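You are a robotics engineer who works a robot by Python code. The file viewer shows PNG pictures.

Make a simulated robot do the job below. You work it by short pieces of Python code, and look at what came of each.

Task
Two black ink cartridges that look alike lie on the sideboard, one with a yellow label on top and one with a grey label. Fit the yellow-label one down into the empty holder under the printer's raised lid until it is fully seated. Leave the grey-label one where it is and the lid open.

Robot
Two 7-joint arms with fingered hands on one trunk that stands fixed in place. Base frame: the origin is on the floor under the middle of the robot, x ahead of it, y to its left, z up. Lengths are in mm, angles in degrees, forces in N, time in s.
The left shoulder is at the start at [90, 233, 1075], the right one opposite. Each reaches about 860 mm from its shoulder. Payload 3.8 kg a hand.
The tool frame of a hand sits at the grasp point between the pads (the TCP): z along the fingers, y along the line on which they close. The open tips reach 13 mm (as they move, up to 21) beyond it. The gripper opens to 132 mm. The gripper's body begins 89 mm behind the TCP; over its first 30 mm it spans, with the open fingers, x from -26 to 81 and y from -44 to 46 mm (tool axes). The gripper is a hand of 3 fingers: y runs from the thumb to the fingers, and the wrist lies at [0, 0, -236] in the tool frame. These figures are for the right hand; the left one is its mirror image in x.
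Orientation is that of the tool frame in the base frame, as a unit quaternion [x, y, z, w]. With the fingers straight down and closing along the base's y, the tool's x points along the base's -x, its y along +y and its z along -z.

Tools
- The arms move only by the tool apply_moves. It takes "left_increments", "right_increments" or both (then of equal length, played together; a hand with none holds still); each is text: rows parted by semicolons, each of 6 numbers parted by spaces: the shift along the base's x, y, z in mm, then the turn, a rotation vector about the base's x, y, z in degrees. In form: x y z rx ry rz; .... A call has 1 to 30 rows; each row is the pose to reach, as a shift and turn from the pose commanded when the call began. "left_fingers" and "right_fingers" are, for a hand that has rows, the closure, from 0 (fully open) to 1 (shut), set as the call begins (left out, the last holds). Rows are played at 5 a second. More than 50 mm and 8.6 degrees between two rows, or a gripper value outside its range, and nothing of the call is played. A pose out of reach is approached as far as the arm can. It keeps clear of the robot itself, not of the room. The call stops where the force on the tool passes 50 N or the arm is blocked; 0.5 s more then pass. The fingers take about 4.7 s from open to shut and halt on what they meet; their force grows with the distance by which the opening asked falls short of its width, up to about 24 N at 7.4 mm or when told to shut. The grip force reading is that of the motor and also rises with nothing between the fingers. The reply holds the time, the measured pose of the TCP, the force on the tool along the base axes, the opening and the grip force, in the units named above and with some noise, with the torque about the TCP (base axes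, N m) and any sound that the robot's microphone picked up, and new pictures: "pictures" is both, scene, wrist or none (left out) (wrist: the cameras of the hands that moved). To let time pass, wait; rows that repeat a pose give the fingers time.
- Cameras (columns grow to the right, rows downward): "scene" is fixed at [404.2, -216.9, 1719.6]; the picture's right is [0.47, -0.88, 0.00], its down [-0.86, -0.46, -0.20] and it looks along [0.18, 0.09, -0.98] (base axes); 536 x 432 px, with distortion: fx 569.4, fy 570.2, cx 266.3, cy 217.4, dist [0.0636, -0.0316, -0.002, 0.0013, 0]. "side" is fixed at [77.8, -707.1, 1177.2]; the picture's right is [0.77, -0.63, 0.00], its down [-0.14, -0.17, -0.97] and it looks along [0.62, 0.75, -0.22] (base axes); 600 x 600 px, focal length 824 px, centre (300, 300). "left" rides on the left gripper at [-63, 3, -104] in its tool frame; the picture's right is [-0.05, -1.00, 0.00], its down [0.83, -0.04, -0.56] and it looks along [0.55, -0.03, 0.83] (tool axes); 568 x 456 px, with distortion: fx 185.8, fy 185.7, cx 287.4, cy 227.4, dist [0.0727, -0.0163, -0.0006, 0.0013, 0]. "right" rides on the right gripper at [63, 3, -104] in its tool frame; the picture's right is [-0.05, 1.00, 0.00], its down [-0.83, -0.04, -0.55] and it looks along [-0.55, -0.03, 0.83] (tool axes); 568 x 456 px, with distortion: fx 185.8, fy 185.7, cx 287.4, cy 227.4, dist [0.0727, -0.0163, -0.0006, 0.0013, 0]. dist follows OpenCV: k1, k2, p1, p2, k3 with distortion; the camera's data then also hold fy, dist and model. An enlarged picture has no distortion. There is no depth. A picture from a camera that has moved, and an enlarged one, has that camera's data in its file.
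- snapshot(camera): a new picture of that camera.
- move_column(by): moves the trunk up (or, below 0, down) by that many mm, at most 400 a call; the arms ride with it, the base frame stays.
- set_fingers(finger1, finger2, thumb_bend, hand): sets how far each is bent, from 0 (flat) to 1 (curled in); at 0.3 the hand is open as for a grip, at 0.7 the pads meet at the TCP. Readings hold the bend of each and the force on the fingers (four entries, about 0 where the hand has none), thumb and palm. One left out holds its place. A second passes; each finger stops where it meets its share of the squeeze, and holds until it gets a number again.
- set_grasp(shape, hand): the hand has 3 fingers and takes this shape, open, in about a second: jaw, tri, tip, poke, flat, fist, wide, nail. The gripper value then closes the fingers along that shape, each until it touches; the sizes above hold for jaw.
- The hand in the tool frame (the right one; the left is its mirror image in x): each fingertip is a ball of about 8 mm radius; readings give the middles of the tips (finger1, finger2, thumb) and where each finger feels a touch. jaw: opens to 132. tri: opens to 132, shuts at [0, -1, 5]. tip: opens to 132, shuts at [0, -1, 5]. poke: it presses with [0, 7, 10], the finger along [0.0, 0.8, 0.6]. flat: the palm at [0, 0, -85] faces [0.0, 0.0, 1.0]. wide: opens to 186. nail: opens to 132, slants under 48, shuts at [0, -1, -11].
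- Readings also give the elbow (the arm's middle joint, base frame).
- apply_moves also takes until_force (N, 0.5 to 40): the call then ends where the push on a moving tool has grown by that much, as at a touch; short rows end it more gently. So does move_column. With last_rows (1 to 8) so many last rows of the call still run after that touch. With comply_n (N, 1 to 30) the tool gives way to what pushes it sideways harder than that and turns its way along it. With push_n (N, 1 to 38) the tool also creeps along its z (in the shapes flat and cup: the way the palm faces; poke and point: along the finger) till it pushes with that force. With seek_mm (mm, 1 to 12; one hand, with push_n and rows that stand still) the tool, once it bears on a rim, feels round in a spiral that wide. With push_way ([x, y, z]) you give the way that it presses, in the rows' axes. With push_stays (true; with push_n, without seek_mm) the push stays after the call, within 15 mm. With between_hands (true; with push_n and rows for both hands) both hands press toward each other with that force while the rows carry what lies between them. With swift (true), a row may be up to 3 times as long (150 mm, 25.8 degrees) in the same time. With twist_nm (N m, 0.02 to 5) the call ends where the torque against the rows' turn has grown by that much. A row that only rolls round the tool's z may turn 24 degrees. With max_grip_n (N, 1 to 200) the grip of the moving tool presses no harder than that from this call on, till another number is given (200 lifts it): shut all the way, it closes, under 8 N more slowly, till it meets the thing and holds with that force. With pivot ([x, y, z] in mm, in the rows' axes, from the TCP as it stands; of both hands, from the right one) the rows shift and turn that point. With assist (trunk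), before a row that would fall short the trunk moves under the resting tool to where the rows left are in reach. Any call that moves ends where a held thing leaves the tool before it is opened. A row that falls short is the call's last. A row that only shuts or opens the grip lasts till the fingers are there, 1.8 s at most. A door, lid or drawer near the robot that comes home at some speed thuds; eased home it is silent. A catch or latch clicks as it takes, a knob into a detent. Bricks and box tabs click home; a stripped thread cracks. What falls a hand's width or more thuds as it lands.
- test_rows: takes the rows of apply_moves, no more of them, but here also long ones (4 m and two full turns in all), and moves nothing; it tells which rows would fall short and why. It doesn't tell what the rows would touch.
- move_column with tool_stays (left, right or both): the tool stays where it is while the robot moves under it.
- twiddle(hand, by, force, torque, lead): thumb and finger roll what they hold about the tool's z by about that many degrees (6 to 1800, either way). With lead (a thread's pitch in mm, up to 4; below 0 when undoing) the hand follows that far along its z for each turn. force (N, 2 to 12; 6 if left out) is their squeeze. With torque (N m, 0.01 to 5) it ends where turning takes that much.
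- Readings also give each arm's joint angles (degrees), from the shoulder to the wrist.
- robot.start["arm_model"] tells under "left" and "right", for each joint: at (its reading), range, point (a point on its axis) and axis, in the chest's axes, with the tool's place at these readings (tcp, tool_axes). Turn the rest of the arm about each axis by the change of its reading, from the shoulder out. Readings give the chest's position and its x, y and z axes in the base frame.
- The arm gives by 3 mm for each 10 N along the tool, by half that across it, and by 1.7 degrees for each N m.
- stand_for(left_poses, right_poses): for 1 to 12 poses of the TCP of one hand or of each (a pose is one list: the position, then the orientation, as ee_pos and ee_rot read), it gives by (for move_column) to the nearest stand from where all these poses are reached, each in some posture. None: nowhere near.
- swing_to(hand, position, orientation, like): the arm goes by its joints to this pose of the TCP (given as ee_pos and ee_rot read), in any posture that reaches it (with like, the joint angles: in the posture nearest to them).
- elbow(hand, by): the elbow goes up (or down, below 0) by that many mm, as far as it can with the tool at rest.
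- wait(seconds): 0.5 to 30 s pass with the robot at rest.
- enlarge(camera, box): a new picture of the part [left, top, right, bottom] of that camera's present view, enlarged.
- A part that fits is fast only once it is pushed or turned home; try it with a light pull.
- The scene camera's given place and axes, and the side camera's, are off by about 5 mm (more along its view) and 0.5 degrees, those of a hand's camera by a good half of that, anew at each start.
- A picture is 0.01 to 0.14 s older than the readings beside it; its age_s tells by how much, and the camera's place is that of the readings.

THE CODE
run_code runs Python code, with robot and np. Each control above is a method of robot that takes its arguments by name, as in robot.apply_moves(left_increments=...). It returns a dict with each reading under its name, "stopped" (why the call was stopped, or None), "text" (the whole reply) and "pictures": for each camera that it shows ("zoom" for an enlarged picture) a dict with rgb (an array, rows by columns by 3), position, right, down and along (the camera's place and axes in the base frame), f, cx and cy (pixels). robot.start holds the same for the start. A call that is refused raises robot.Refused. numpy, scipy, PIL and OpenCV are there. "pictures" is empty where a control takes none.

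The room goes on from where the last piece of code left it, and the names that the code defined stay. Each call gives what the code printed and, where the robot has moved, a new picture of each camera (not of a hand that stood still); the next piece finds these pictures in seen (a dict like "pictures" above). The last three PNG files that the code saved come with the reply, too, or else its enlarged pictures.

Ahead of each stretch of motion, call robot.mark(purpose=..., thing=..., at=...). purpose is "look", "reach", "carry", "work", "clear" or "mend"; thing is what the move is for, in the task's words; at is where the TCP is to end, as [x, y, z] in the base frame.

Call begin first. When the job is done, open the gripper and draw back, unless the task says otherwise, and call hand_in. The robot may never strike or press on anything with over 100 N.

Request:
begin()

```text
The code runs in /workdir/runs/start0.
time: 0.0
left_ee_pos: [500.2, 30.2, 1084.0]
left_ee_rot: [0.0, 1.0, 0.0, -0.001]
left_ft_force: [-0.1, -0.2, -0.1]
left_wrist_torque: [0.0, 0.0, 0.01]
left_grip_width: 131.7
left_gripper_force: 0.0
left_shape: jaw
left_bend: [0.3, 0.3, 0.3]
left_finger forces: [0.1, 0.1, 0.0, 0.1, 0.0, 0.1]
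left_fingertips: [[-11.9, 74.6, 4.7], [11.6, 73.4, 5.5], [-0.5, -75.0, 3.8]]
left_joint angles: [132.4, 41.7, -58.3, 78.2, -75.3, 115.2, -17.8]
left_elbow: [392.3, 271.9, 1187.9]
right_ee_pos: [340.2, -280.5, 1130.6]
right_ee_rot: [0.001, 1.0, 0.0, 0.0]
right_ft_force: [-0.4, 0.0, 0.3]
right_wrist_torque: [0.0, 0.0, -0.02]
right_grip_width: 131.9
right_gripper_force: 0.0
right_shape: jaw
right_bend: [0.3, 0.3, 0.3]
right_finger forces: [0.0, 0.0, 0.1, 0.1, 0.0, 0.0]
right_fingertips: [[12.9, 74.0, 4.9], [-11.7, 73.9, 5.4], [0.0, -75.5, 3.8]]
right_joint angles: [39.1, 140.3, 20.4, 107.8, -34.0, 98.2, 128.1]
right_elbow: [100.1, -444.5, 1301.2]
trunk travel left (down, up): [-364.0, 118.0]
chest position: [43.8, -0.5, 1063.1]
chest axes: [[0.8842, 0.0, -0.4671], [0.0, 1.0, 0.0], [0.4671, 0.0, 0.8842]]
at 0 s; pictures: scene, right, left, side
```

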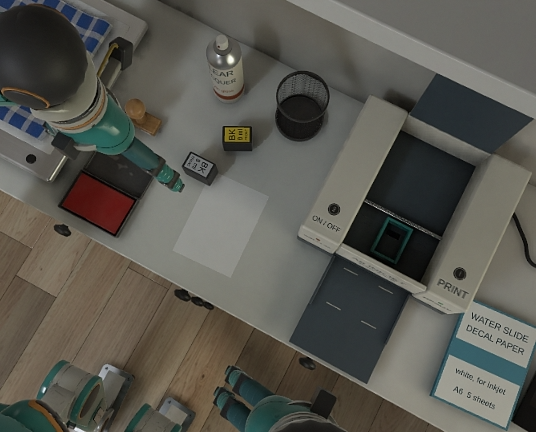

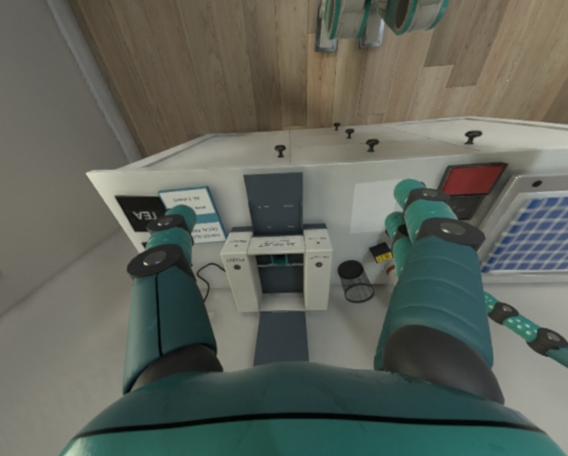

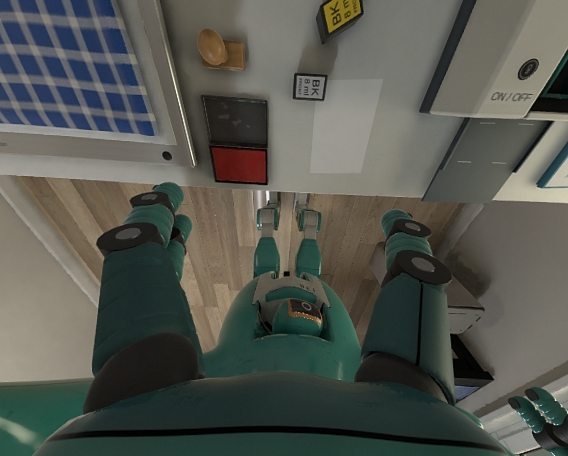

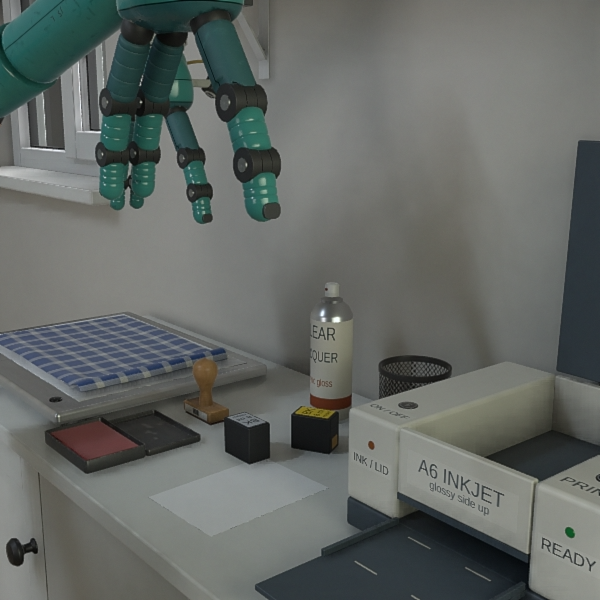

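```python
import numpy as np, cv2
from PIL import Image
print(robot.start.keys())
for k,v in robot.start['pictures'].items():
    print(k,{a:(b if a!='rgb' else b.shape) for a,b in v.items()})
print(robot.start['arm_model'])
z1=robot.enlarge(camera='scene',box=[355,200,435,280])
z2=robot.enlarge(camera='scene',box=[175,110,265,200])
z3=robot.enlarge(camera='side',box=[215,370,355,490])
for z in (z1,z2,z3):
    print({a:(b if a!='rgb' else b.shape) for a,b in z['pictures']['zoom'].items()})
```

```text
dict_keys(['stopped', 'text', 'time', 'left_ee_pos', 'left_ee_rot', 'left_ft_force', 'left_wrist_torque', 'left_grip_width', 'left_gripper_force', 'left_shape', 'left_bend', 'left_finger forces', 'left_fingertips', 'left_joint angles', 'left_elbow', 'right_ee_pos', 'right_ee_rot', 'right_ft_force', 'right_wrist_torque', 'right_grip_width', 'right_gripper_force', 'right_shape', 'right_bend', 'right_finger forces', 'right_fingertips', 'right_joint angles', 'right_elbow', 'trunk travel left (down, up)', 'chest position', 'chest axes', 'pictures', 'arm_model'])
scene {'position': array([ 404.2, -216.9, 1719.6]), 'right': array([ 0.47  , -0.8827,  0.    ]), 'down': array([-0.8648, -0.4605, -0.2   ]), 'along': array([ 0.1766,  0.094 , -0.9798]), 'f': 569.4, 'cx': 266.3, 'cy': 217.4, 'fy': 570.2, 'dist': array([ 0.0636, -0.0316, -0.002 ,  0.0013,  0.    ]), 'model': 'radial', 'age_s': 0.024, 'rgb': (432, 536, 3)}
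right {'position': array([ 277.1, -278.2, 1235.6]), 'right': array([0.0533, 0.9986, 0.    ]), 'down': array([ 0.8294, -0.0443,  0.5568]), 'along': array([ 0.556 , -0.0296, -0.8307]), 'f': 185.8, 'cx': 287.4, 'cy': 227.4, 'fy': 185.7, 'dist': array([ 0.0727, -0.0163, -0.0006,  0.0013,  0.    ]), 'model': 'radial', 'age_s': 0.019, 'rgb': (456, 568, 3)}
left {'position': array([ 562.6,   34.4, 1188.1]), 'right': array([ 0.0527, -0.9986, -0.0017]), 'down': array([-0.8304, -0.0447,  0.5555]), 'along': array([-0.5547, -0.0279, -0.8316]), 'f': 185.8, 'cx': 287.4, 'cy': 227.4, 'fy': 185.7, 'dist': array([ 0.0727, -0.0163, -0.0006,  0.0013,  0.    ]), 'model': 'radial', 'age_s': 0.042, 'rgb': (456, 568, 3)}
side {'position': array([  77.8, -707.1, 1177.2]), 'right': array([ 0.7743, -0.6328,  0.    ]), 'down': array([-0.1423, -0.1741, -0.9744]), 'along': array([ 0.6166,  0.7545, -0.2249]), 'f': 824.2, 'cx': 300.0, 'cy': 300.0, 'age_s': 0.025, 'rgb': (600, 600, 3)}
{'left': {'at': [132.35, 41.66, -58.34, 78.21, -75.29, 115.16, -17.83], 'range': [[-66.0, 170.0], [-23.0, 147.0], [-147.0, 147.0], [2.0, 144.0], [-164.0, 164.0], [-115.0, 115.0], [-172.0, 172.0]], 'point': [[20.0, 173.9, 0.0], [35.1, 232.8, 32.6], [100.1, 253.6, 101.1], [249.2, 274.6, 271.8], [273.6, 204.4, 338.2], [283.0, 30.0, 440.5], [308.7, 30.0, 391.9]], 'axis': [[0.0, -0.9553, -0.2955], [-0.6737, -0.2184, 0.706], [-0.6726, -0.2146, -0.7082], [0.7341, -0.3138, -0.6022], [-0.0464, 0.8616, -0.5055], [0.8417, 0.3063, 0.4447], [-0.4672, 0.0001, 0.8841]], 'slides': [False, False, False, False, False, False, False], 'tcp': [393.5, 30.0, 231.6], 'tool_axes': [[-0.8841, -0.0001, -0.4672], [-0.0001, 1.0, -0.0001], [0.4672, -0.0001, -0.8841]]}, 'right': {'at': [39.11, 140.31, 20.4, 107.85, -33.99, 98.15, 128.1], 'range': [[-66.0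, 170.0], [-23.0, 147.0], [-147.0, 147.0], [2.0, 144.0], [-164.0, 164.0], [-115.0, 115.0], [-172.0, 172.0]], 'point': [[20.0, -173.9, 0.0], [32.9, -241.6, 4.4], [-0.5, -306.8, 67.5], [-62.2, -446.6, 236.2], [-7.7, -403.7, 307.8], [118.3, -280.2, 407.0], [144.0, -280.2, 358.4]], 'axis': [[0.0, -0.9553, 0.2955], [-0.7759, -0.1864, -0.6027], [-0.3447, -0.6749, 0.6525], [-0.7657, 0.6042, 0.2204], [0.6225, 0.6101, 0.4902], [-0.5446, 0.7875, -0.2886], [0.4681, -0.0001, -0.8837]], 'slides': [False, False, False, False, False, False, False], 'tcp': [228.9, -280.2, 198.2], 'tool_axes': [[-0.8837, 0.0009, -0.4681], [0.0009, 1.0, 0.0004], [0.4681, -0.0001, -0.8837]]}}
{'position': array([ 404.2, -216.9, 1719.6]), 'right': array([ 0.47  , -0.8827,  0.    ]), 'down': array([-0.8648, -0.4605, -0.2   ]), 'along': array([ 0.1766,  0.094 , -0.9798]), 'f': 3099.2, 'cx': -429.3, 'cy': 94.3, 'age_s': 0.024, 'rgb': (434, 536, 3)}
{'position': array([ 404.2, -216.9, 1719.6]), 'right': array([ 0.47  , -0.8827,  0.    ]), 'down': array([-0.8648, -0.4605, -0.2   ]), 'along': array([ 0.1766,  0.094 , -0.9798]), 'f': 2759.2, 'cx': 492.0, 'cy': 517.8, 'age_s': 0.024, 'rgb': (434, 536, 3)}
{'position': array([  77.8, -707.1, 1177.2]), 'right': array([ 0.7743, -0.6328,  0.    ]), 'down': array([-0.1423, -0.1741, -0.9744]), 'along': array([ 0.6166,  0.7545, -0.2249]), 'f': 3532.5, 'cx': 364.3, 'cy': -257.1, 'age_s': 0.025, 'rgb': (600, 600, 3)}
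at 0 s; pictures: 002_zoom.png, 003_zoom.png, 004_zoom.png
```

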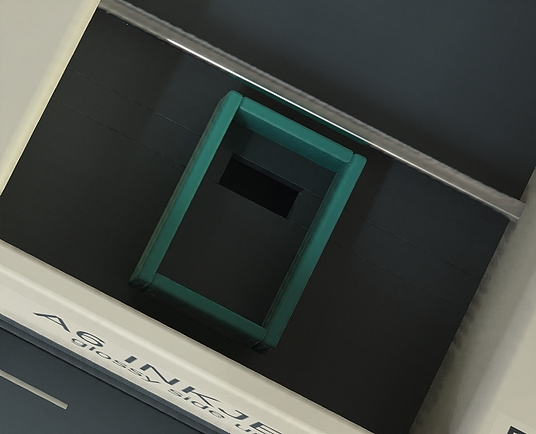

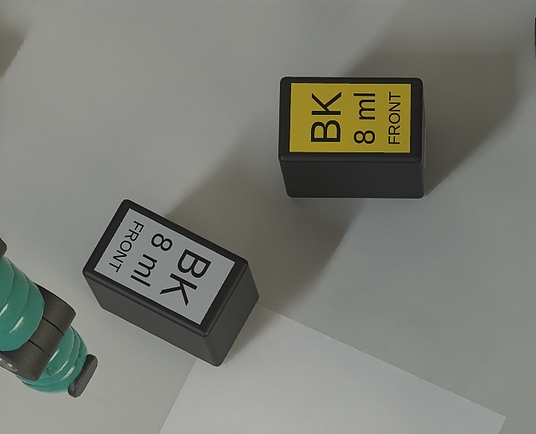

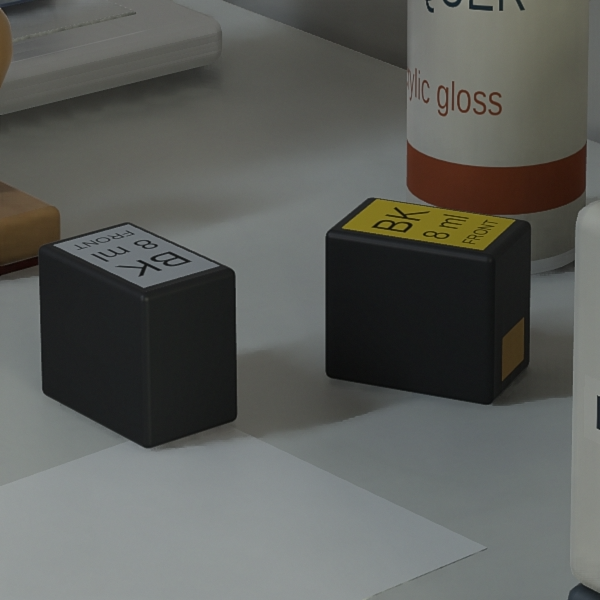

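```python
def save(z,name,scale=1,gamma=1.0):
    p=z['pictures']['zoom'] if 'pictures' in z else z
    im=p['rgb'].astype(float)/255
    im=(im**gamma*255).astype(np.uint8)
    if scale!=1: im=cv2.resize(im,None,fx=scale,fy=scale,interpolation=cv2.INTER_CUBIC)
    Image.fromarray(im).save(name)
z4=robot.enlarge(camera='right',box=[245,230,315,290])
z5=robot.enlarge(camera='scene',box=[290,60,536,340])
save(z4,'a.png',2,0.6)
save(z5,'b.png',2,0.7)
save(z1,'c.png',2,0.55)
```

```text
at 0 s; pictures: a.png, b.png, c.png
```

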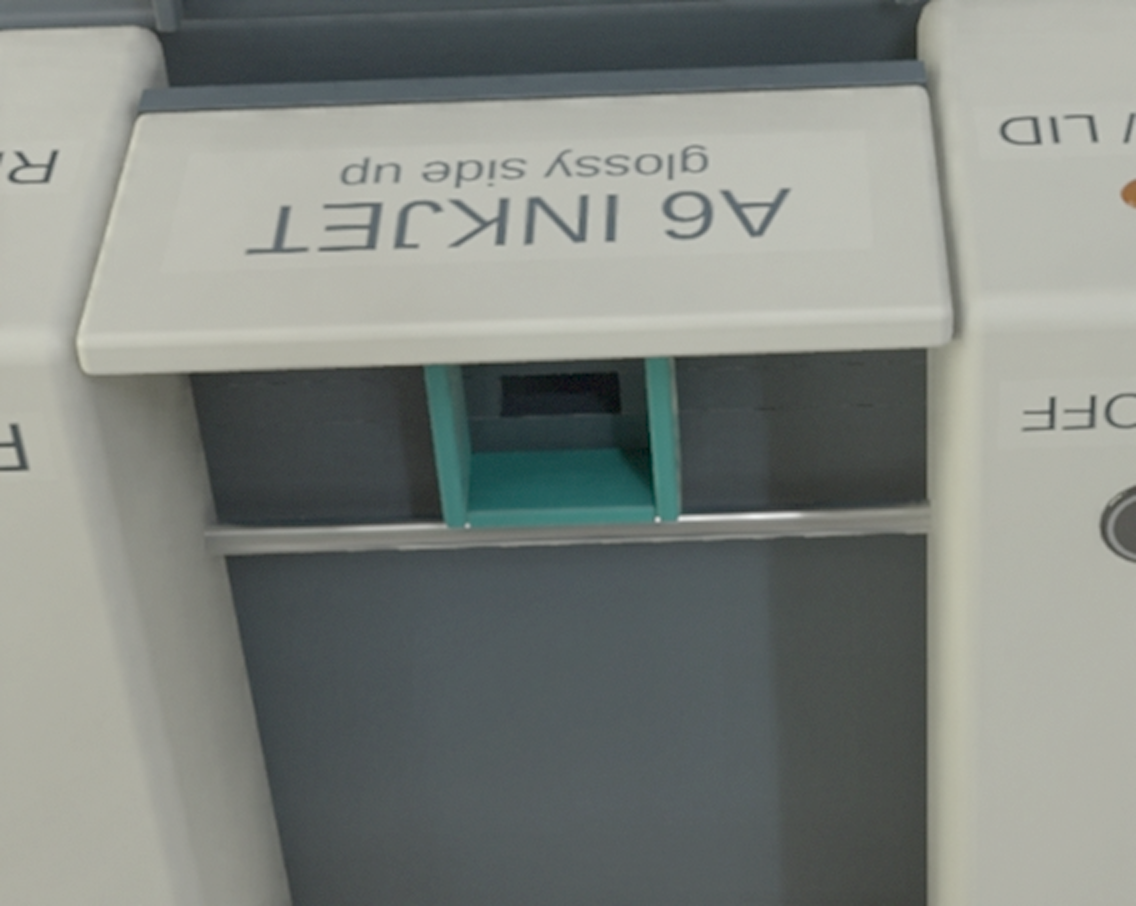

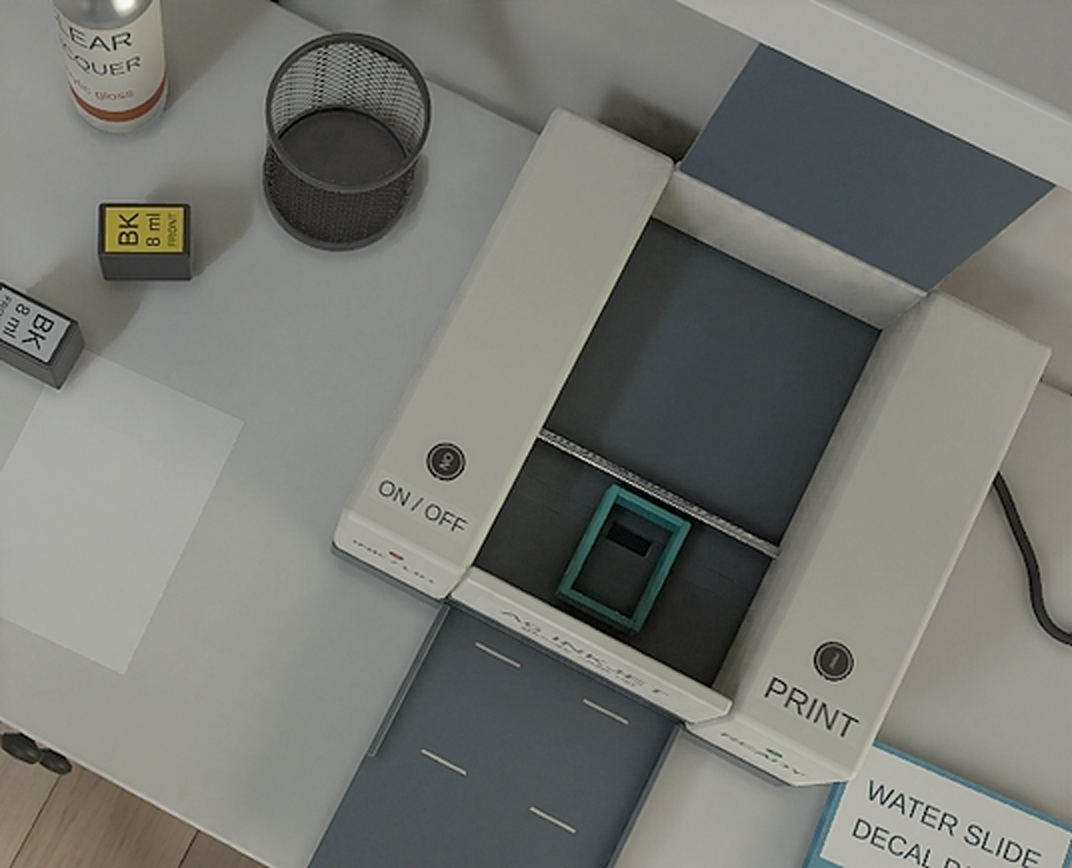

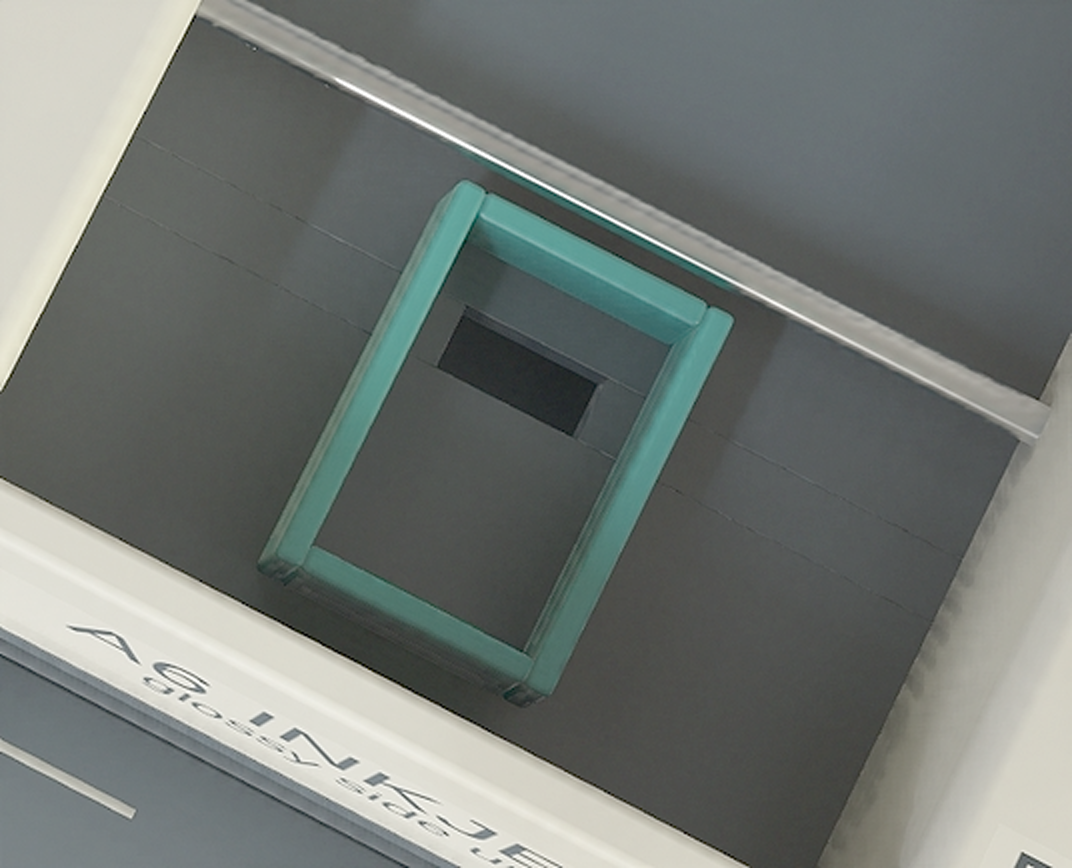

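```python
def P(z): return z['pictures']['zoom'] if 'pictures' in z else z
def ray(p,u,v):
    p=P(p)
    if 'dist' in p:
        K=np.array([[p['f'],0,p['cx']],[0,p.get('fy',p['f']),p['cy']],[0,0,1]])
        x,y=cv2.undistortPoints(np.array([[[u,v]]],float),K,np.array(p['dist']))[0,0]
    else:
        x=(u-p['cx'])/p['f']; y=(v-p['cy'])/p['f']
    d=np.array(p['along'])+x*np.array(p['right'])+y*np.array(p['down'])
    return np.array(p['position'],float),d/np.linalg.norm(d)
def tri(*rs):
    A=np.zeros((3,3));b=np.zeros(3)
    for o,d in rs:
        M=np.eye(3)-np.outer(d,d);A+=M;b+=M@o
    X=np.linalg.solve(A,b)
    return X,[float(np.linalg.norm(np.cross(X-o,d))) for o,d in rs]
def onz(r,z):
    o,d=r; return o+d*(z-o[2])/d[2]
def proj(p,X):
    p=P(p); X=np.atleast_2d(X)-np.array(p['position'])
    c=np.stack([X@p['right'],X@p['down'],X@p['along']],1)
    if 'dist' in p:
        K=np.array([[p['f'],0,p['cx']],[0,p.get('fy',p['f']),p['cy']],[0,0,1]])
        return cv2.projectPoints(c,np.zeros(3),np.zeros(3),K,np.array(p['dist']))[0][:,0]
    return np.stack([c[:,0]/c[:,2]*p['f']+p['cx'],c[:,1]/c[:,2]*p['f']+p['cy']],1)
np.set_printoptions(precision=1,suppress=True)
ys=robot.enlarge(camera='scene',box=[207,112,267,162])
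yd=robot.enlarge(camera='side',box=[275,390,355,470])
yl=robot.enlarge(camera='left',box=[300,0,380,64])
save(ys,'a.png',2,0.6);save(yd,'b.png',2,0.6);save(yl,'c.png',2,0.6)
```

```text
at 0 s; pictures: a.png, b.png, c.png
```

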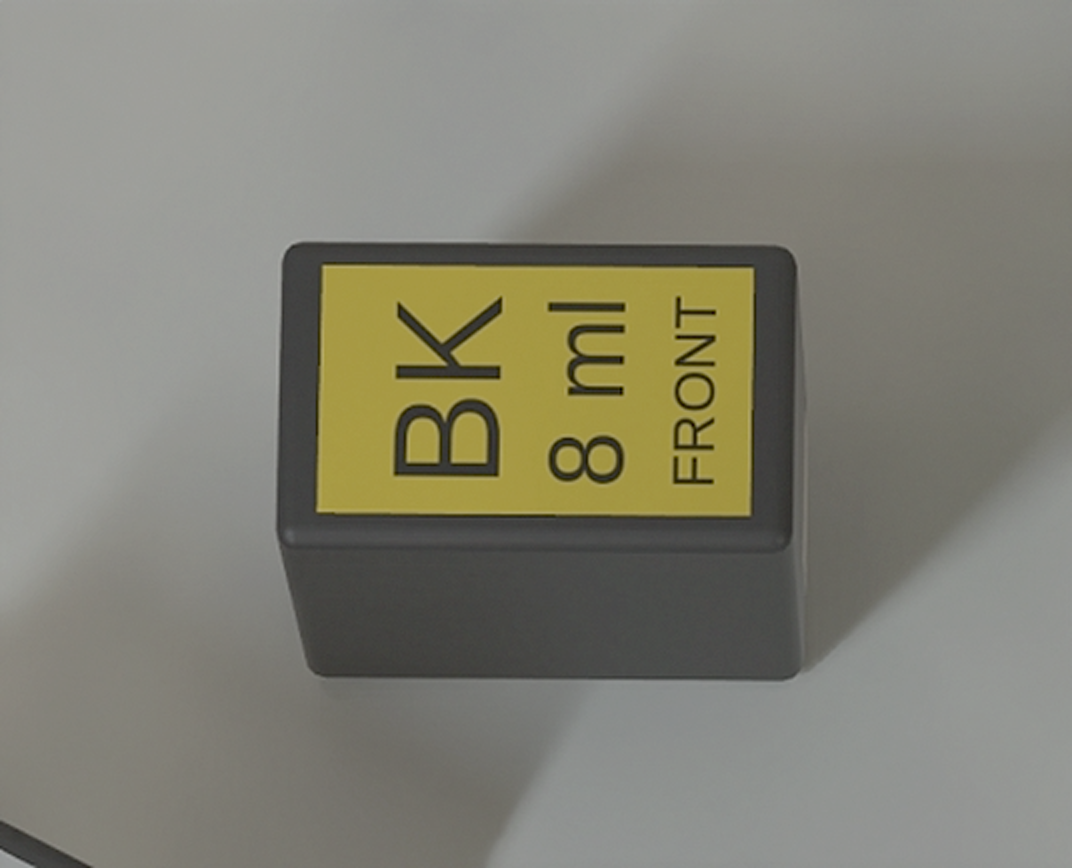

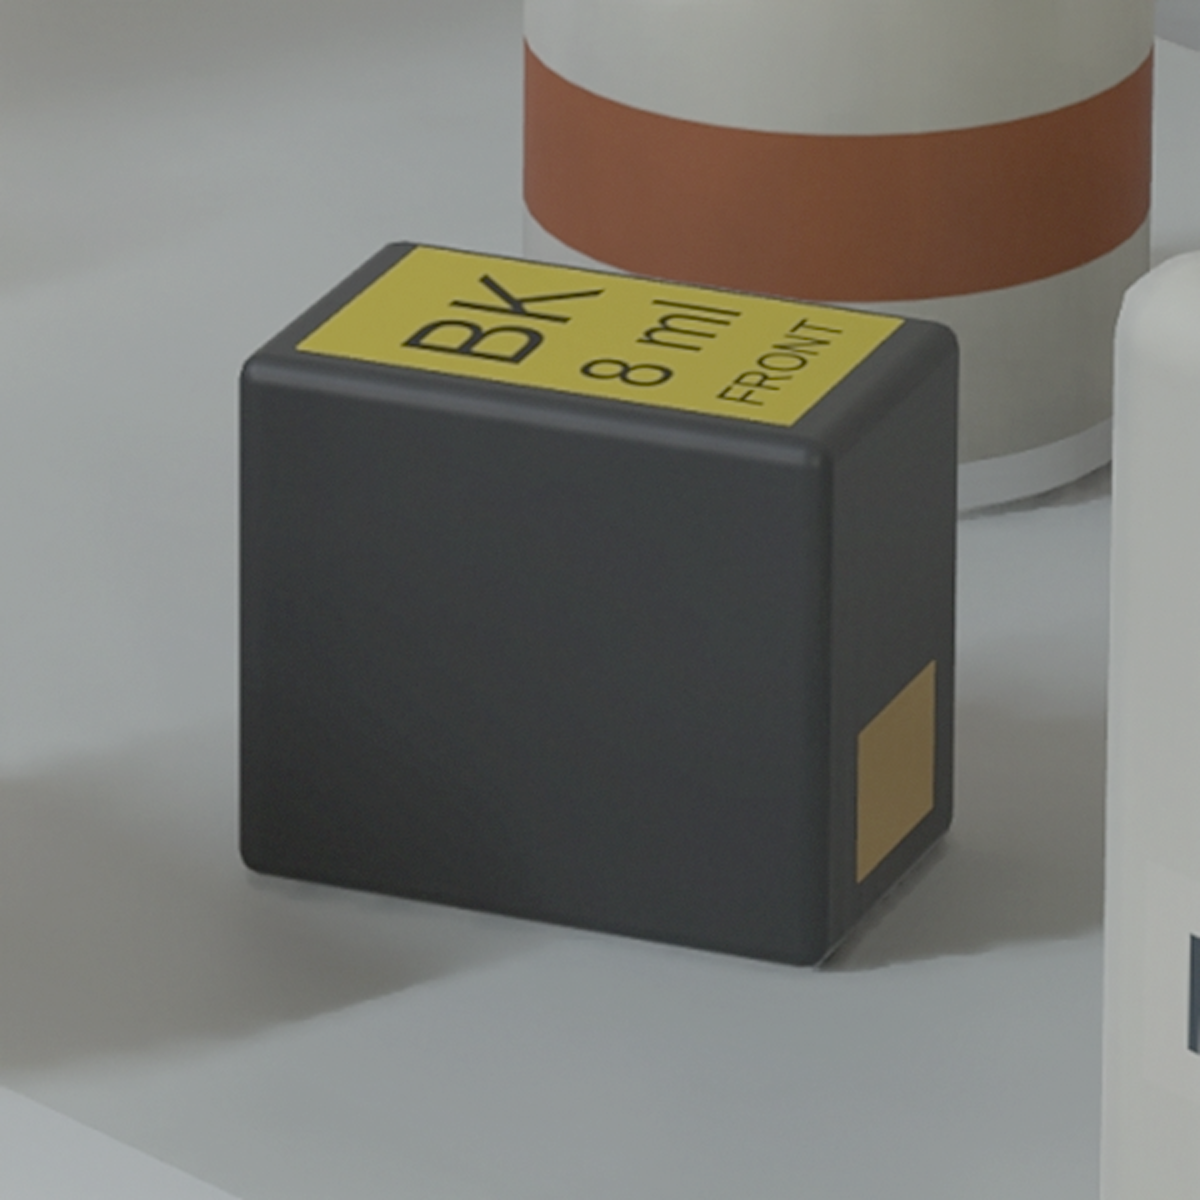

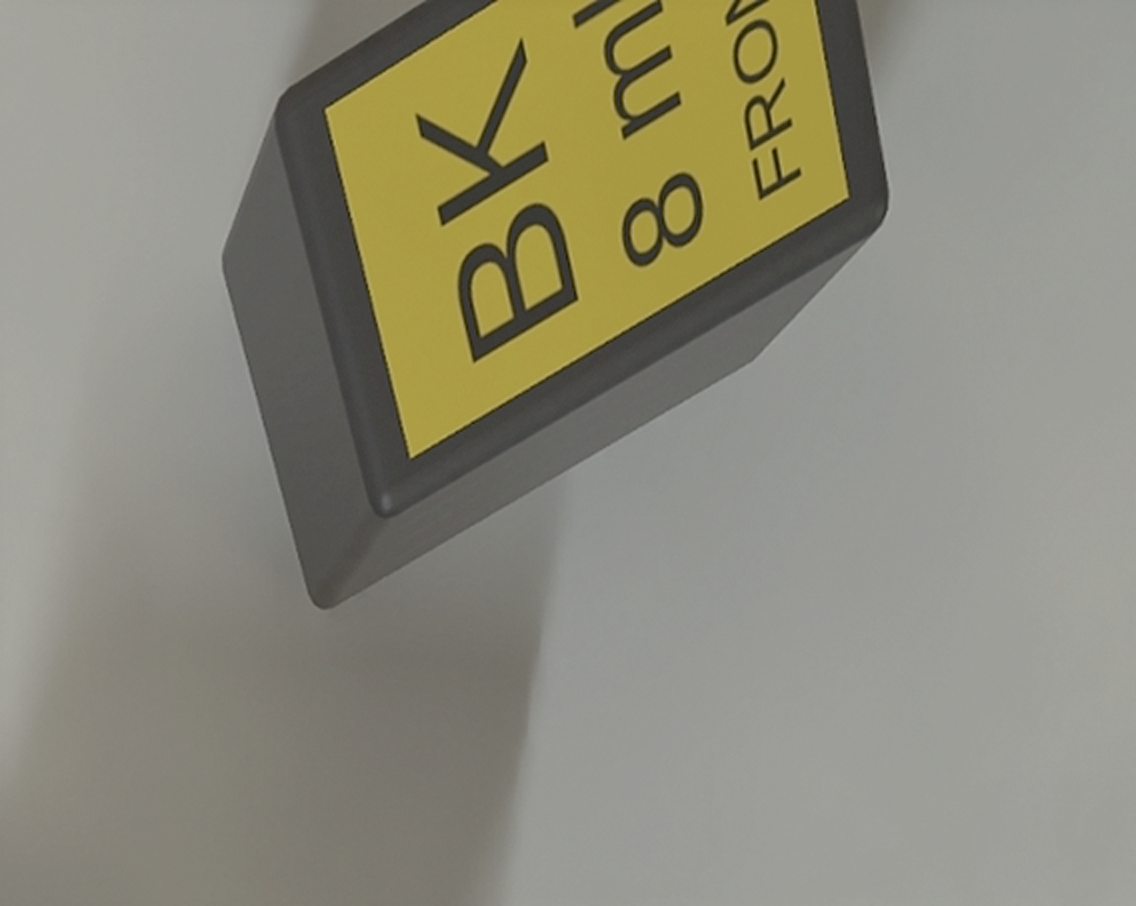

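```python
def r2(z,u,v,s=2): return ray(z,(u+0.5)/s-0.5,(v+0.5)/s-0.5)
# label corners: K-top (rear,right), B-top(rear,left), F (front,left), T (front,right)
sc=[(322,265),(317,513),(750,516),(754,268)]
sd=[(418,246),(295,348),(791,426),(905,320)]
lf=[(325,109),(411,459),(849,196),None]
C=[]
for a,b,c in zip(sc,sd,lf):
    rs=[r2(ys,*a),r2(yd,*b)]
    print('sc+side',tri(*rs))
    if c: 
        print('  sc+left',tri(rs[0],r2(yl,*c)),' side+left',tri(rs[1],r2(yl,*c)))
        print('  all',tri(*rs,r2(yl,*c)))
    C.append(tri(*rs)[0])
C=np.array(C);print(C.mean(0),[np.linalg.norm(C[i]-C[(i+1)%4]) for i in range(4)])
print('bottom rear-left',tri(r2(ys,312,676),r2(yd,243,872),r2(yl,320,610)))
print('bottom front-left',tri(r2(ys,802,680),r2(yd,822,968),r2(yl,757,361)))
# holder rear top corners
print('holder rear-left',tri(r2(z1,464,178),r2(z4,679,520)))
print('holder rear-right',tri(r2(z1,736,315),r2(z4,447,528)))
print('slot',tri(r2(z1,466,306),r2(z4,621,413)),tri(r2(z1,603,379),r2(z4,502,417)),tri(r2(z1,437,367),r2(z4,618,372)),tri(r2(z1,576,436),r2(z4,500,376)))
print('rod',tri(r2(z1,1040,425),r2(z4,207,543)))
print('front wall top', tri(r2(z5,473,567),r2(z4,950,345)),tri(r2(z5,733,702),r2(z4,85,374)))
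```

```text
sc+side (array([661.7,  -1. , 837.5]), [1.9866102754973756, 1.9866102754975368])
  sc+left (array([657.2,  -3.4, 843.2]), [4.280295994963835, 4.280295994963505])  side+left (array([655. ,  -4.1, 839.4]), [1.3222488168233633, 1.3222488168237427])
  all (array([658.1,  -3. , 839.2]), [4.594302071633376, 0.6100729481314896, 4.077471768115305])
sc+side (array([640.2, -12.3, 837.6]), [1.9882653987556347, 1.9882653987555832])
  sc+left (array([635.6, -14.6, 844.8]), [4.2232231743300215, 4.223223174329683])  side+left (array([633.6, -15.2, 839.5]), [1.3750423677864947, 1.3750423677867005])
  all (array([636.6, -14.3, 839.4]), [4.598996153559141, 0.6454843438443564, 4.0782135939236595])
sc+side (array([659.1, -48. , 837.3]), [1.7777194978383573, 1.77771949783858])
  sc+left (array([654.7, -49.9, 842.3]), [4.2823919291103545, 4.28239192911011])  side+left (array([652.4, -51. , 839.1]), [1.4882792607616857, 1.4882792607615958])
  all (array([655.4, -50. , 839. ]), [4.505147742191445, 0.444316403475817, 4.165461867389482])
sc+side (array([680.7, -36.8, 837.4]), [1.8137966892983861, 1.813796689298524])
[660.4 -24.5 837.4] [np.float64(24.349663832000388), np.float64(40.447321047813496), np.float64(24.306284115527053), np.float64(40.53591356341599)]
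bottom rear-left (array([633.1, -12.4, 797.1]), [4.740958288527713, 0.8962739614270202, 4.025426492208101])
bottom front-left (array([654.8, -54.2, 796.9]), [4.981543024235807, 0.33322798749193516, 4.869809276467383])
holder rear-left (array([ 646.9, -298.3,  865.6]), [0.12307367701148274, 0.12307367701166809])
holder rear-right (array([ 647.4, -340.6,  864.9]), [0.003294876712601241, 0.003294876712560561])
slot (array([ 634.7, -308.2,  849.9]), [0.003726666861728544, 0.0037266668616894034]) (array([ 634.3, -330. ,  850.2]), [0.09265377995290823, 0.09265377995289535]) (array([ 624.8, -308.2,  849.7]), [0.1467103617163348, 0.14671036171651913]) (array([ 625.3, -330. ,  848.9]), [0.2325791964137375, 0.2325791964138504])
rod (array([ 654.9, -386.3,  858.8]), [0.38093404191306557, 0.38093404191313684])
front wall top (array([ 568.4, -253. ,  909.4]), [0.6396145862419124, 0.6396145862419425]) (array([ 568.9, -386.2,  907.3]), [0.05747984007129873, 0.05747984007111593])
at 0 s; pictures: none, as the robot has not moved
```

```python
e1=robot.enlarge(camera='scene',box=[180,15,350,155])
e2=robot.enlarge(camera='side',box=[280,260,480,460])
save(e1,'a.png',2,0.7);save(e2,'b.png',2,0.7)
save(robot.start['pictures']['right'],'c.png',2,0.7)
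```

```text
at 0 s; pictures: a.png, b.png, c.png
```

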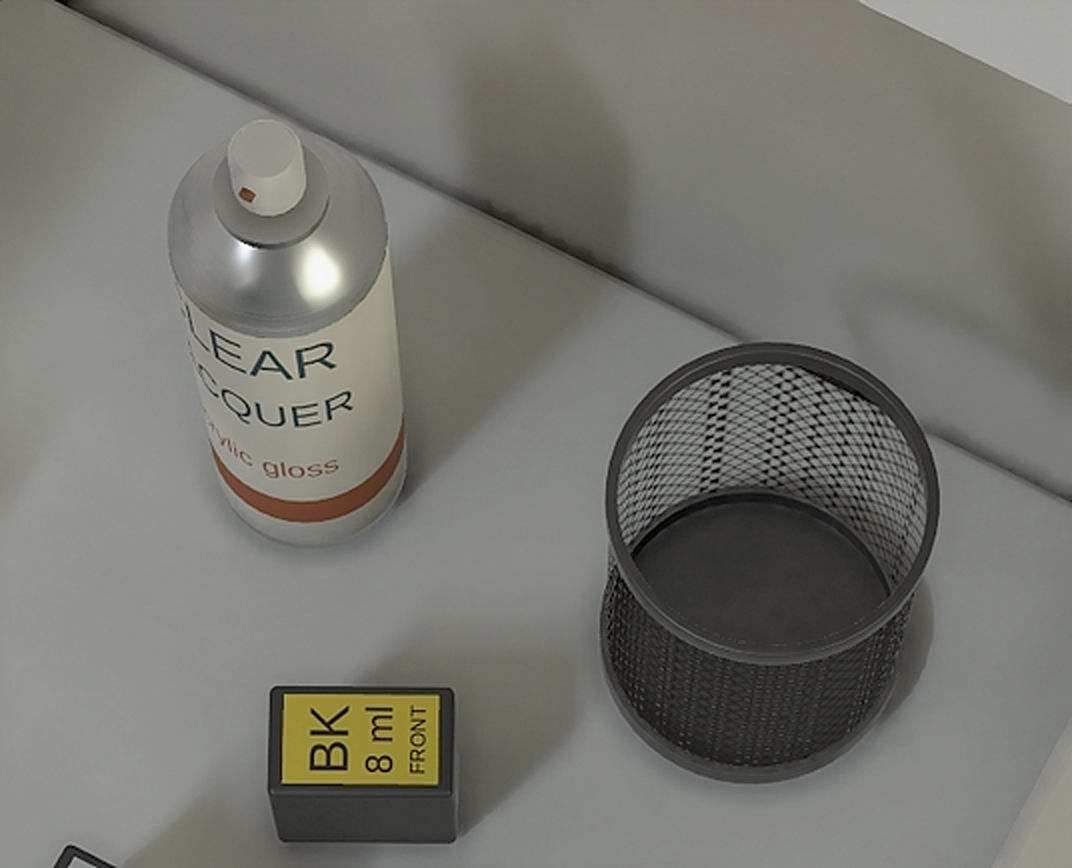

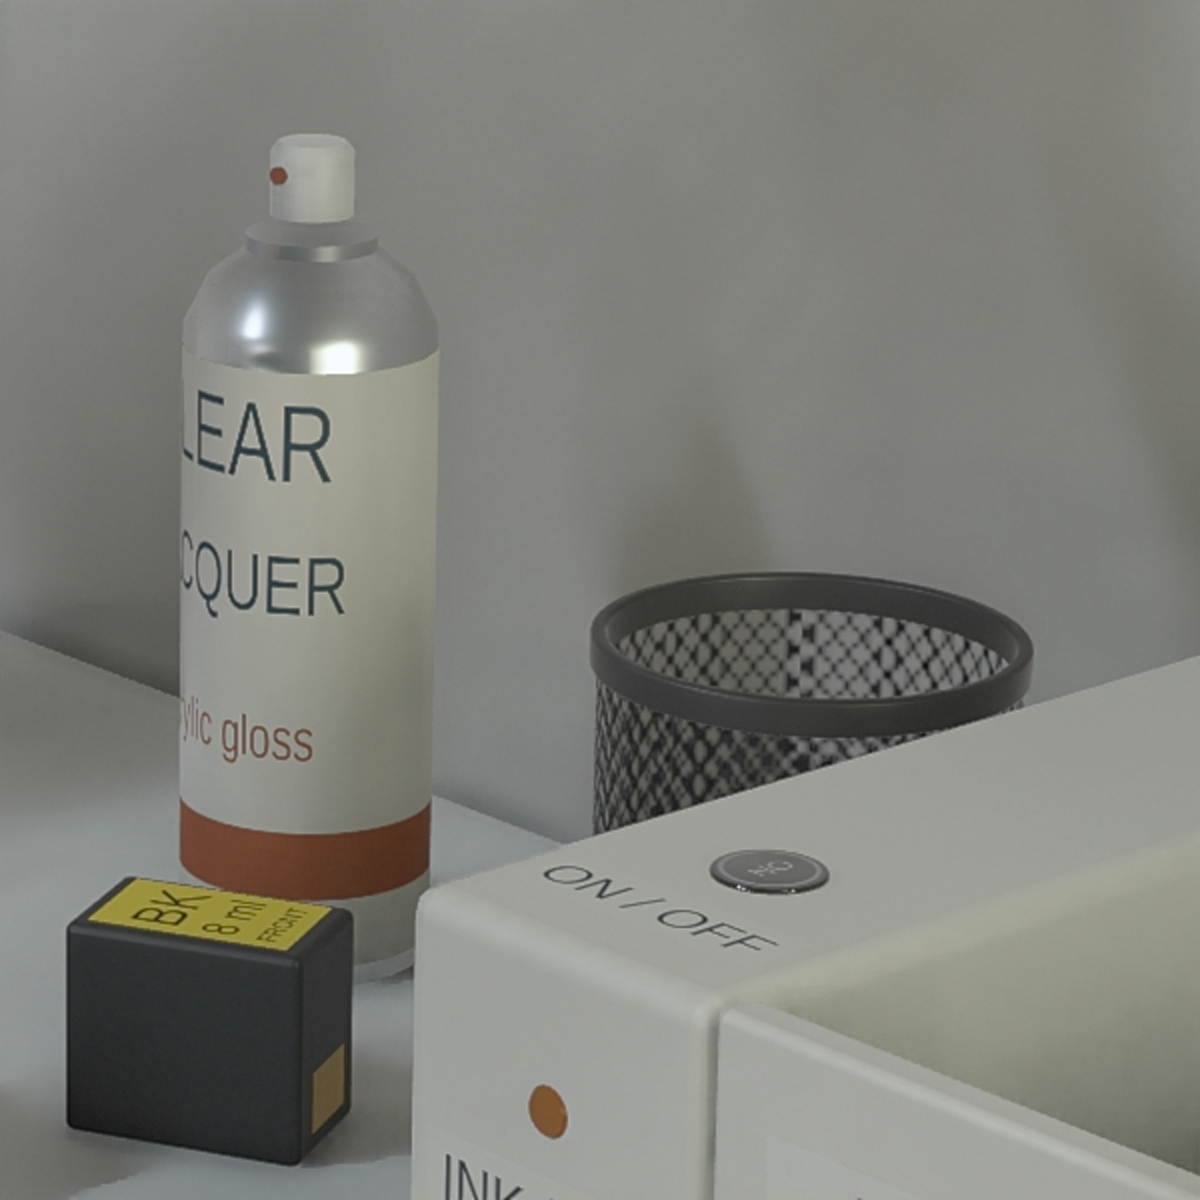

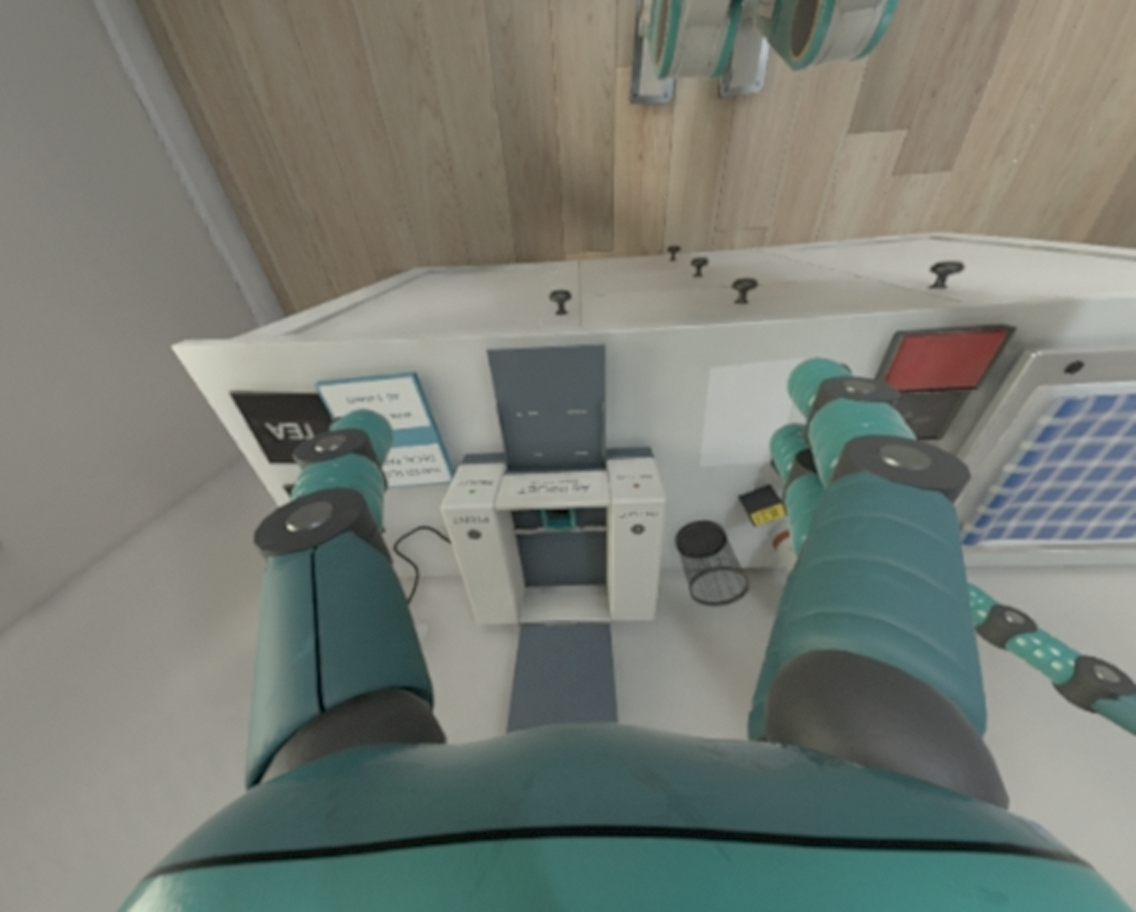

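```python
from scipy.spatial.transform import Rotation as R, Slerp
S=robot.start['pictures']
print('can top',tri(r2(e1,264,147),r2(e2,312,140)))
print('cup rim centre',tri(r2(e1,773,497),r2(e2,811,638)))
print('cup rim', onz(r2(e1,607,497),890), onz(r2(e1,940,497),890))
print('wall base', onz(r2(e1,400,170),797), onz(r2(e1,1000,470),797))
for z in (1300,1350,1400,1450,1500):
    print(z,'shelf edge',onz(ray(S['scene'],290,0),z),onz(ray(S['scene'],535,118),z))
# bracket bottom on side picture, on the wall plane
o,d=ray(S['side'],268,78)
for x in (820,840): print('bracket',o+d*(x-o[0])/d[0])
print('lid hinge',tri(r2(z5,680,166),r2(S['right'],611,622)))
o,d=ray(S['side'],578,141); print('lid top',o+d*(-253-o[1])/d[1])
print('on button',tri(r2(z5,446,461),r2(e2,770,868)),tri(r2(z5,446,461),r2(S['right'],638,528)))
print('grey',onz(ray(z2,165,268),839))
R0=R.from_quat([0,1,0,0])
def Q(yaw): return (R.from_euler('z',yaw,degrees=True)*R0)
for yp,yq in ((118,0),(-62,180)):
    try:
        r=robot.stand_for(right_poses=[[655,-27,832]+list(Q(yp).as_quat()),[655,-27,960]+list(Q(yp).as_quat()),[618,-319,970]+list(Q(yq).as_quat()),[618,-319,880]+list(Q(yq).as_quat())])
        print(r['text'])
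    except Exception as e: print(e)
print(robot.test_rows(right_increments="250 150 -130 0 0 80; 315 253 -190 0 0 118; 315 253 -298 0 0 118; 315 253 -170 0 0 118; 278 -39 -160 0 0 0; 278 -39 -250 0 0 0")['text'])
```

```text
can top (array([736.4,  34.3, 969.8]), [1.6535576852039469, 1.6535576852038072])
cup rim centre (array([747.6, -96.4, 893.1]), [1.30124064670961, 1.3012406467099753])
cup rim [730.6 -60.6 890. ] [ 769.3 -133.3  890. ]
wall base [826.5  53.9 797. ] [ 825.1 -135.   797. ]
1300 shelf edge [ 646.4 -109.5 1300. ] [ 645.1 -322.1 1300. ]
1350 shelf edge [ 617.6 -122.3 1350. ] [ 616.4 -309.6 1350. ]
1400 shelf edge [ 588.7 -135.1 1400. ] [ 587.7 -297.  1400. ]
1450 shelf edge [ 559.8 -147.9 1450. ] [ 559.  -284.5 1450. ]
1500 shelf edge [ 531.  -160.7 1500. ] [ 530.3 -272.  1500. ]
bracket [ 820.   274.  1221.8]
bracket [ 840.   300.4 1223. ]
lid hinge (array([ 789.2, -253.8,  913.4]), [0.48996621728267653, 0.48996621728264567])
lid top [ 793.1 -253.  1148. ]
on button (array([ 605.2, -219.4,  915.2]), [1.0226333400249943, 1.0226333400249166]) (array([ 608. , -219.7,  906.8]), [0.43558336934853703, 0.43558336934850483])
grey [586.6   3.1 839. ]
by: None
by: None
right hand would fall short: row 1, 2, 3, 4, 5, 6 (row 1: joint 2 at its end (1 is at the shoulder); short by 138.0 mm and 35.0 degrees; another posture of the arm reaches the last pose; with assist the robot looks for a place from which the rows are in reach)
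right fingertips at the last pose, as now bent (base frame): [[605.0, -245.0, 876.0], [629.0, -245.0, 876.0], [617.0, -394.0, 877.0]]
at 0 s; pictures: scene, side
```

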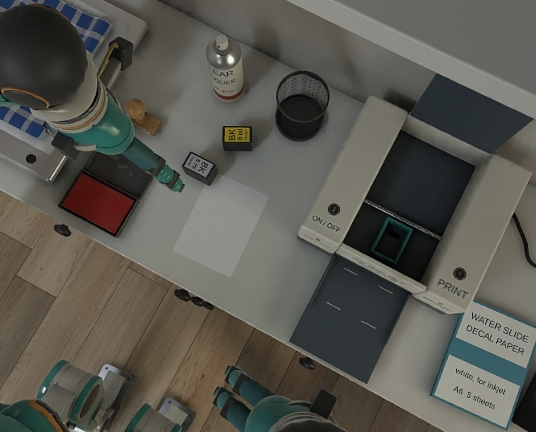

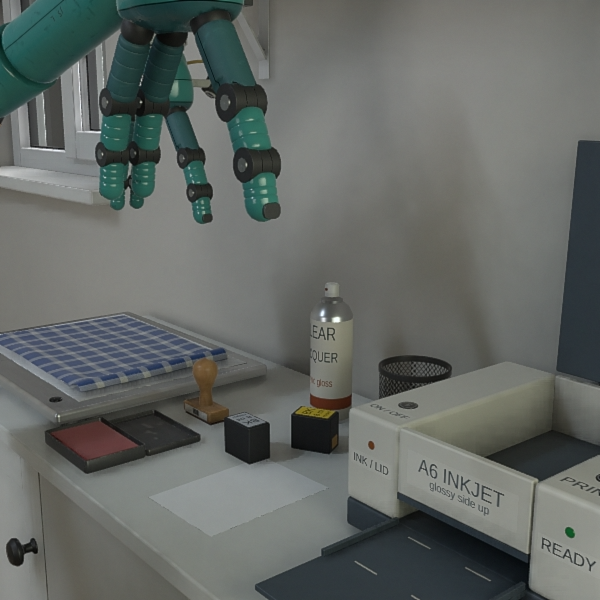

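```python
def sf(hand,poses):
    try:
        return robot.stand_for(**{hand+'_poses':[list(map(float,p))+list(map(float,q.as_quat())) for p,q in poses]})['text']
    except Exception as e: return 'ERR '+str(e)
for hand in ('right','left'):
    for name,p,y in (('pick',[655,-27,832],118),('pick',[655,-27,832],-62),('pick hi',[655,-27,950],118),('place',[618,-319,880],0),('place',[618,-319,880],180),('place hi',[618,-319,965],0)):
        print(hand,name,y,sf(hand,[(p,Q(y))]))
```

```text
right pick 118 by: None
right pick -62 by: None
right pick hi 118 by: None
right place 0 by: 0.0
right place 180 by: 0.0
right place hi 0 by: 0.0
left pick 118 by: None
left pick -62 by: None
left pick hi 118 by: None
left place 0 by: None
left place 180 by: None
left place hi 0 by: None
at 0 s; pictures: scene, side
```

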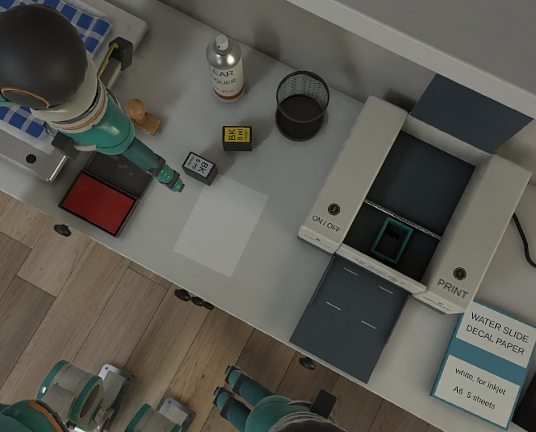

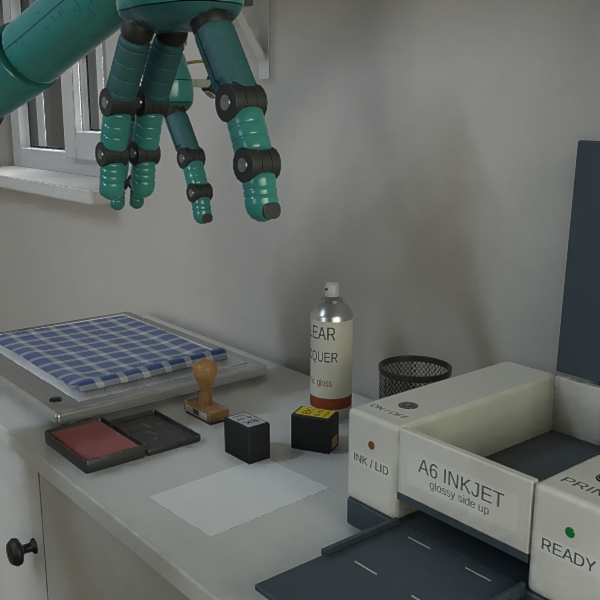

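```python
from scipy.optimize import least_squares
AM=robot.start['arm_model']
def chest(r): return np.array(r['chest position']),np.array(r['chest axes']).T
def fk(hand,q,ch):
    m=AM[hand]; Rm=np.eye(3); t=np.zeros(3); pts=[]
    for i in range(7):
        p=np.array(m['point'][i]);a=np.array(m['axis'][i]);a=a/np.linalg.norm(a)
        pts.append(Rm@p+t)
        Ri=R.from_rotvec(a*np.radians(q[i]-m['at'][i])).as_matrix()
        t=Rm@(p-Ri@p)+t; Rm=Rm@Ri
    tcp=Rm@np.array(m['tcp'])+t; A=Rm@np.array(m['tool_axes']).T
    c,Cx=ch
    return c+Cx@tcp,Cx@A,np.array([c+Cx@p for p in pts])
ch0=chest(robot.start)
for h in ('left','right'):
    p,A,pts=fk(h,AM[h]['at'],ch0);print(h,p,A.round(2),pts,sep='\n')
def ik(hand,p,Rt,q0,ch=ch0,w=0.002):
    rg=np.array(AM[hand]['range']); q0=np.clip(np.array(q0,float),rg[:,0]+1.1,rg[:,1]-1.1)
    def f(q):
        pp,A,_=fk(hand,q,ch)
        return np.r_[pp-p,R.from_matrix(A@Rt.as_matrix().T).as_rotvec()*300,w*(q-q0)]
    s=least_squares(f,q0,bounds=(rg[:,0]+1,rg[:,1]-1),max_nfev=60)
    return s.x,np.linalg.norm(s.fun[:6])
fr=np.array([np.cos(np.radians(-62)),np.sin(np.radians(-62)),0])
for t in (4,8,12,16,20,25):
    Rt=R.from_rotvec(fr*np.radians(t))*Q(118)
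    print(t,Rt.apply([0,0,-236]),sf('right',[([655,-27,830],Rt)]),ik('right',np.array([655,-27,830]),Rt,[110,40,50,40,70,90,0]))
```

```text
left
[ 499.9   29.5 1084.1]
[[-1. -0.  0.]
 [-0.  1. -0.]
 [-0. -0. -1.]]
[[  61.5  173.4 1053.8]
 [  90.1  232.3 1075.5]
 [ 179.5  253.1 1105.7]
 [ 391.1  274.1 1187. ]
 [ 443.7  203.9 1234.3]
 [ 499.8   29.5 1320.4]
 [ 499.8   29.5 1265.4]]
right
[ 338.8 -280.7 1131.4]
[[-1.  0.  0.]
 [ 0.  1. -0.]
 [-0. -0. -1.]]
[[  61.5 -174.4 1053.8]
 [  74.9 -242.1 1051.6]
 [  74.9 -307.3 1123. ]
 [  99.1 -447.1 1301. ]
 [ 180.8 -404.2 1338.9]
 [ 338.5 -280.7 1367.7]
 [ 338.5 -280.7 1312.7]]
4 [-14.5  -7.7 235.4] by: None (array([115.7, -18.2,  75.9,  51.1, 116.9,  98. , -31.6]), np.float64(0.0001529903916815757))
8 [-29.  -15.4 233.7] by: 0.0 (array([113.7, -21.5,  73.8,  59. , 119.6,  96.9, -35. ]), np.float64(0.0007985258267006485))
12 [-43.3 -23.  230.8] by: 0.0 (array([105.5, -22. ,  59. ,  65.6, 131.6, 100.5, -34.1]), np.float64(0.00019916421841182906))
16 [-57.4 -30.5 226.9] by: 0.0 (array([ 99.5, -22. ,  49.8,  71.4, 139.4, 101.9, -33.2]), np.float64(0.00019869818365422193))
20 [-71.3 -37.9 221.8] by: -100.0 (array([ 94.6, -22. ,  43.5,  76.6, 145.2, 101.9, -32.5]), np.float64(0.00019217170694959103))
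25 [-88.1 -46.8 213.9] by: -100.0 (array([ 89.2, -22. ,  37.9,  82.4, 151. , 100.9, -31.9]), np.float64(0.0001851865972043577))
at 0 s; pictures: scene, side
```

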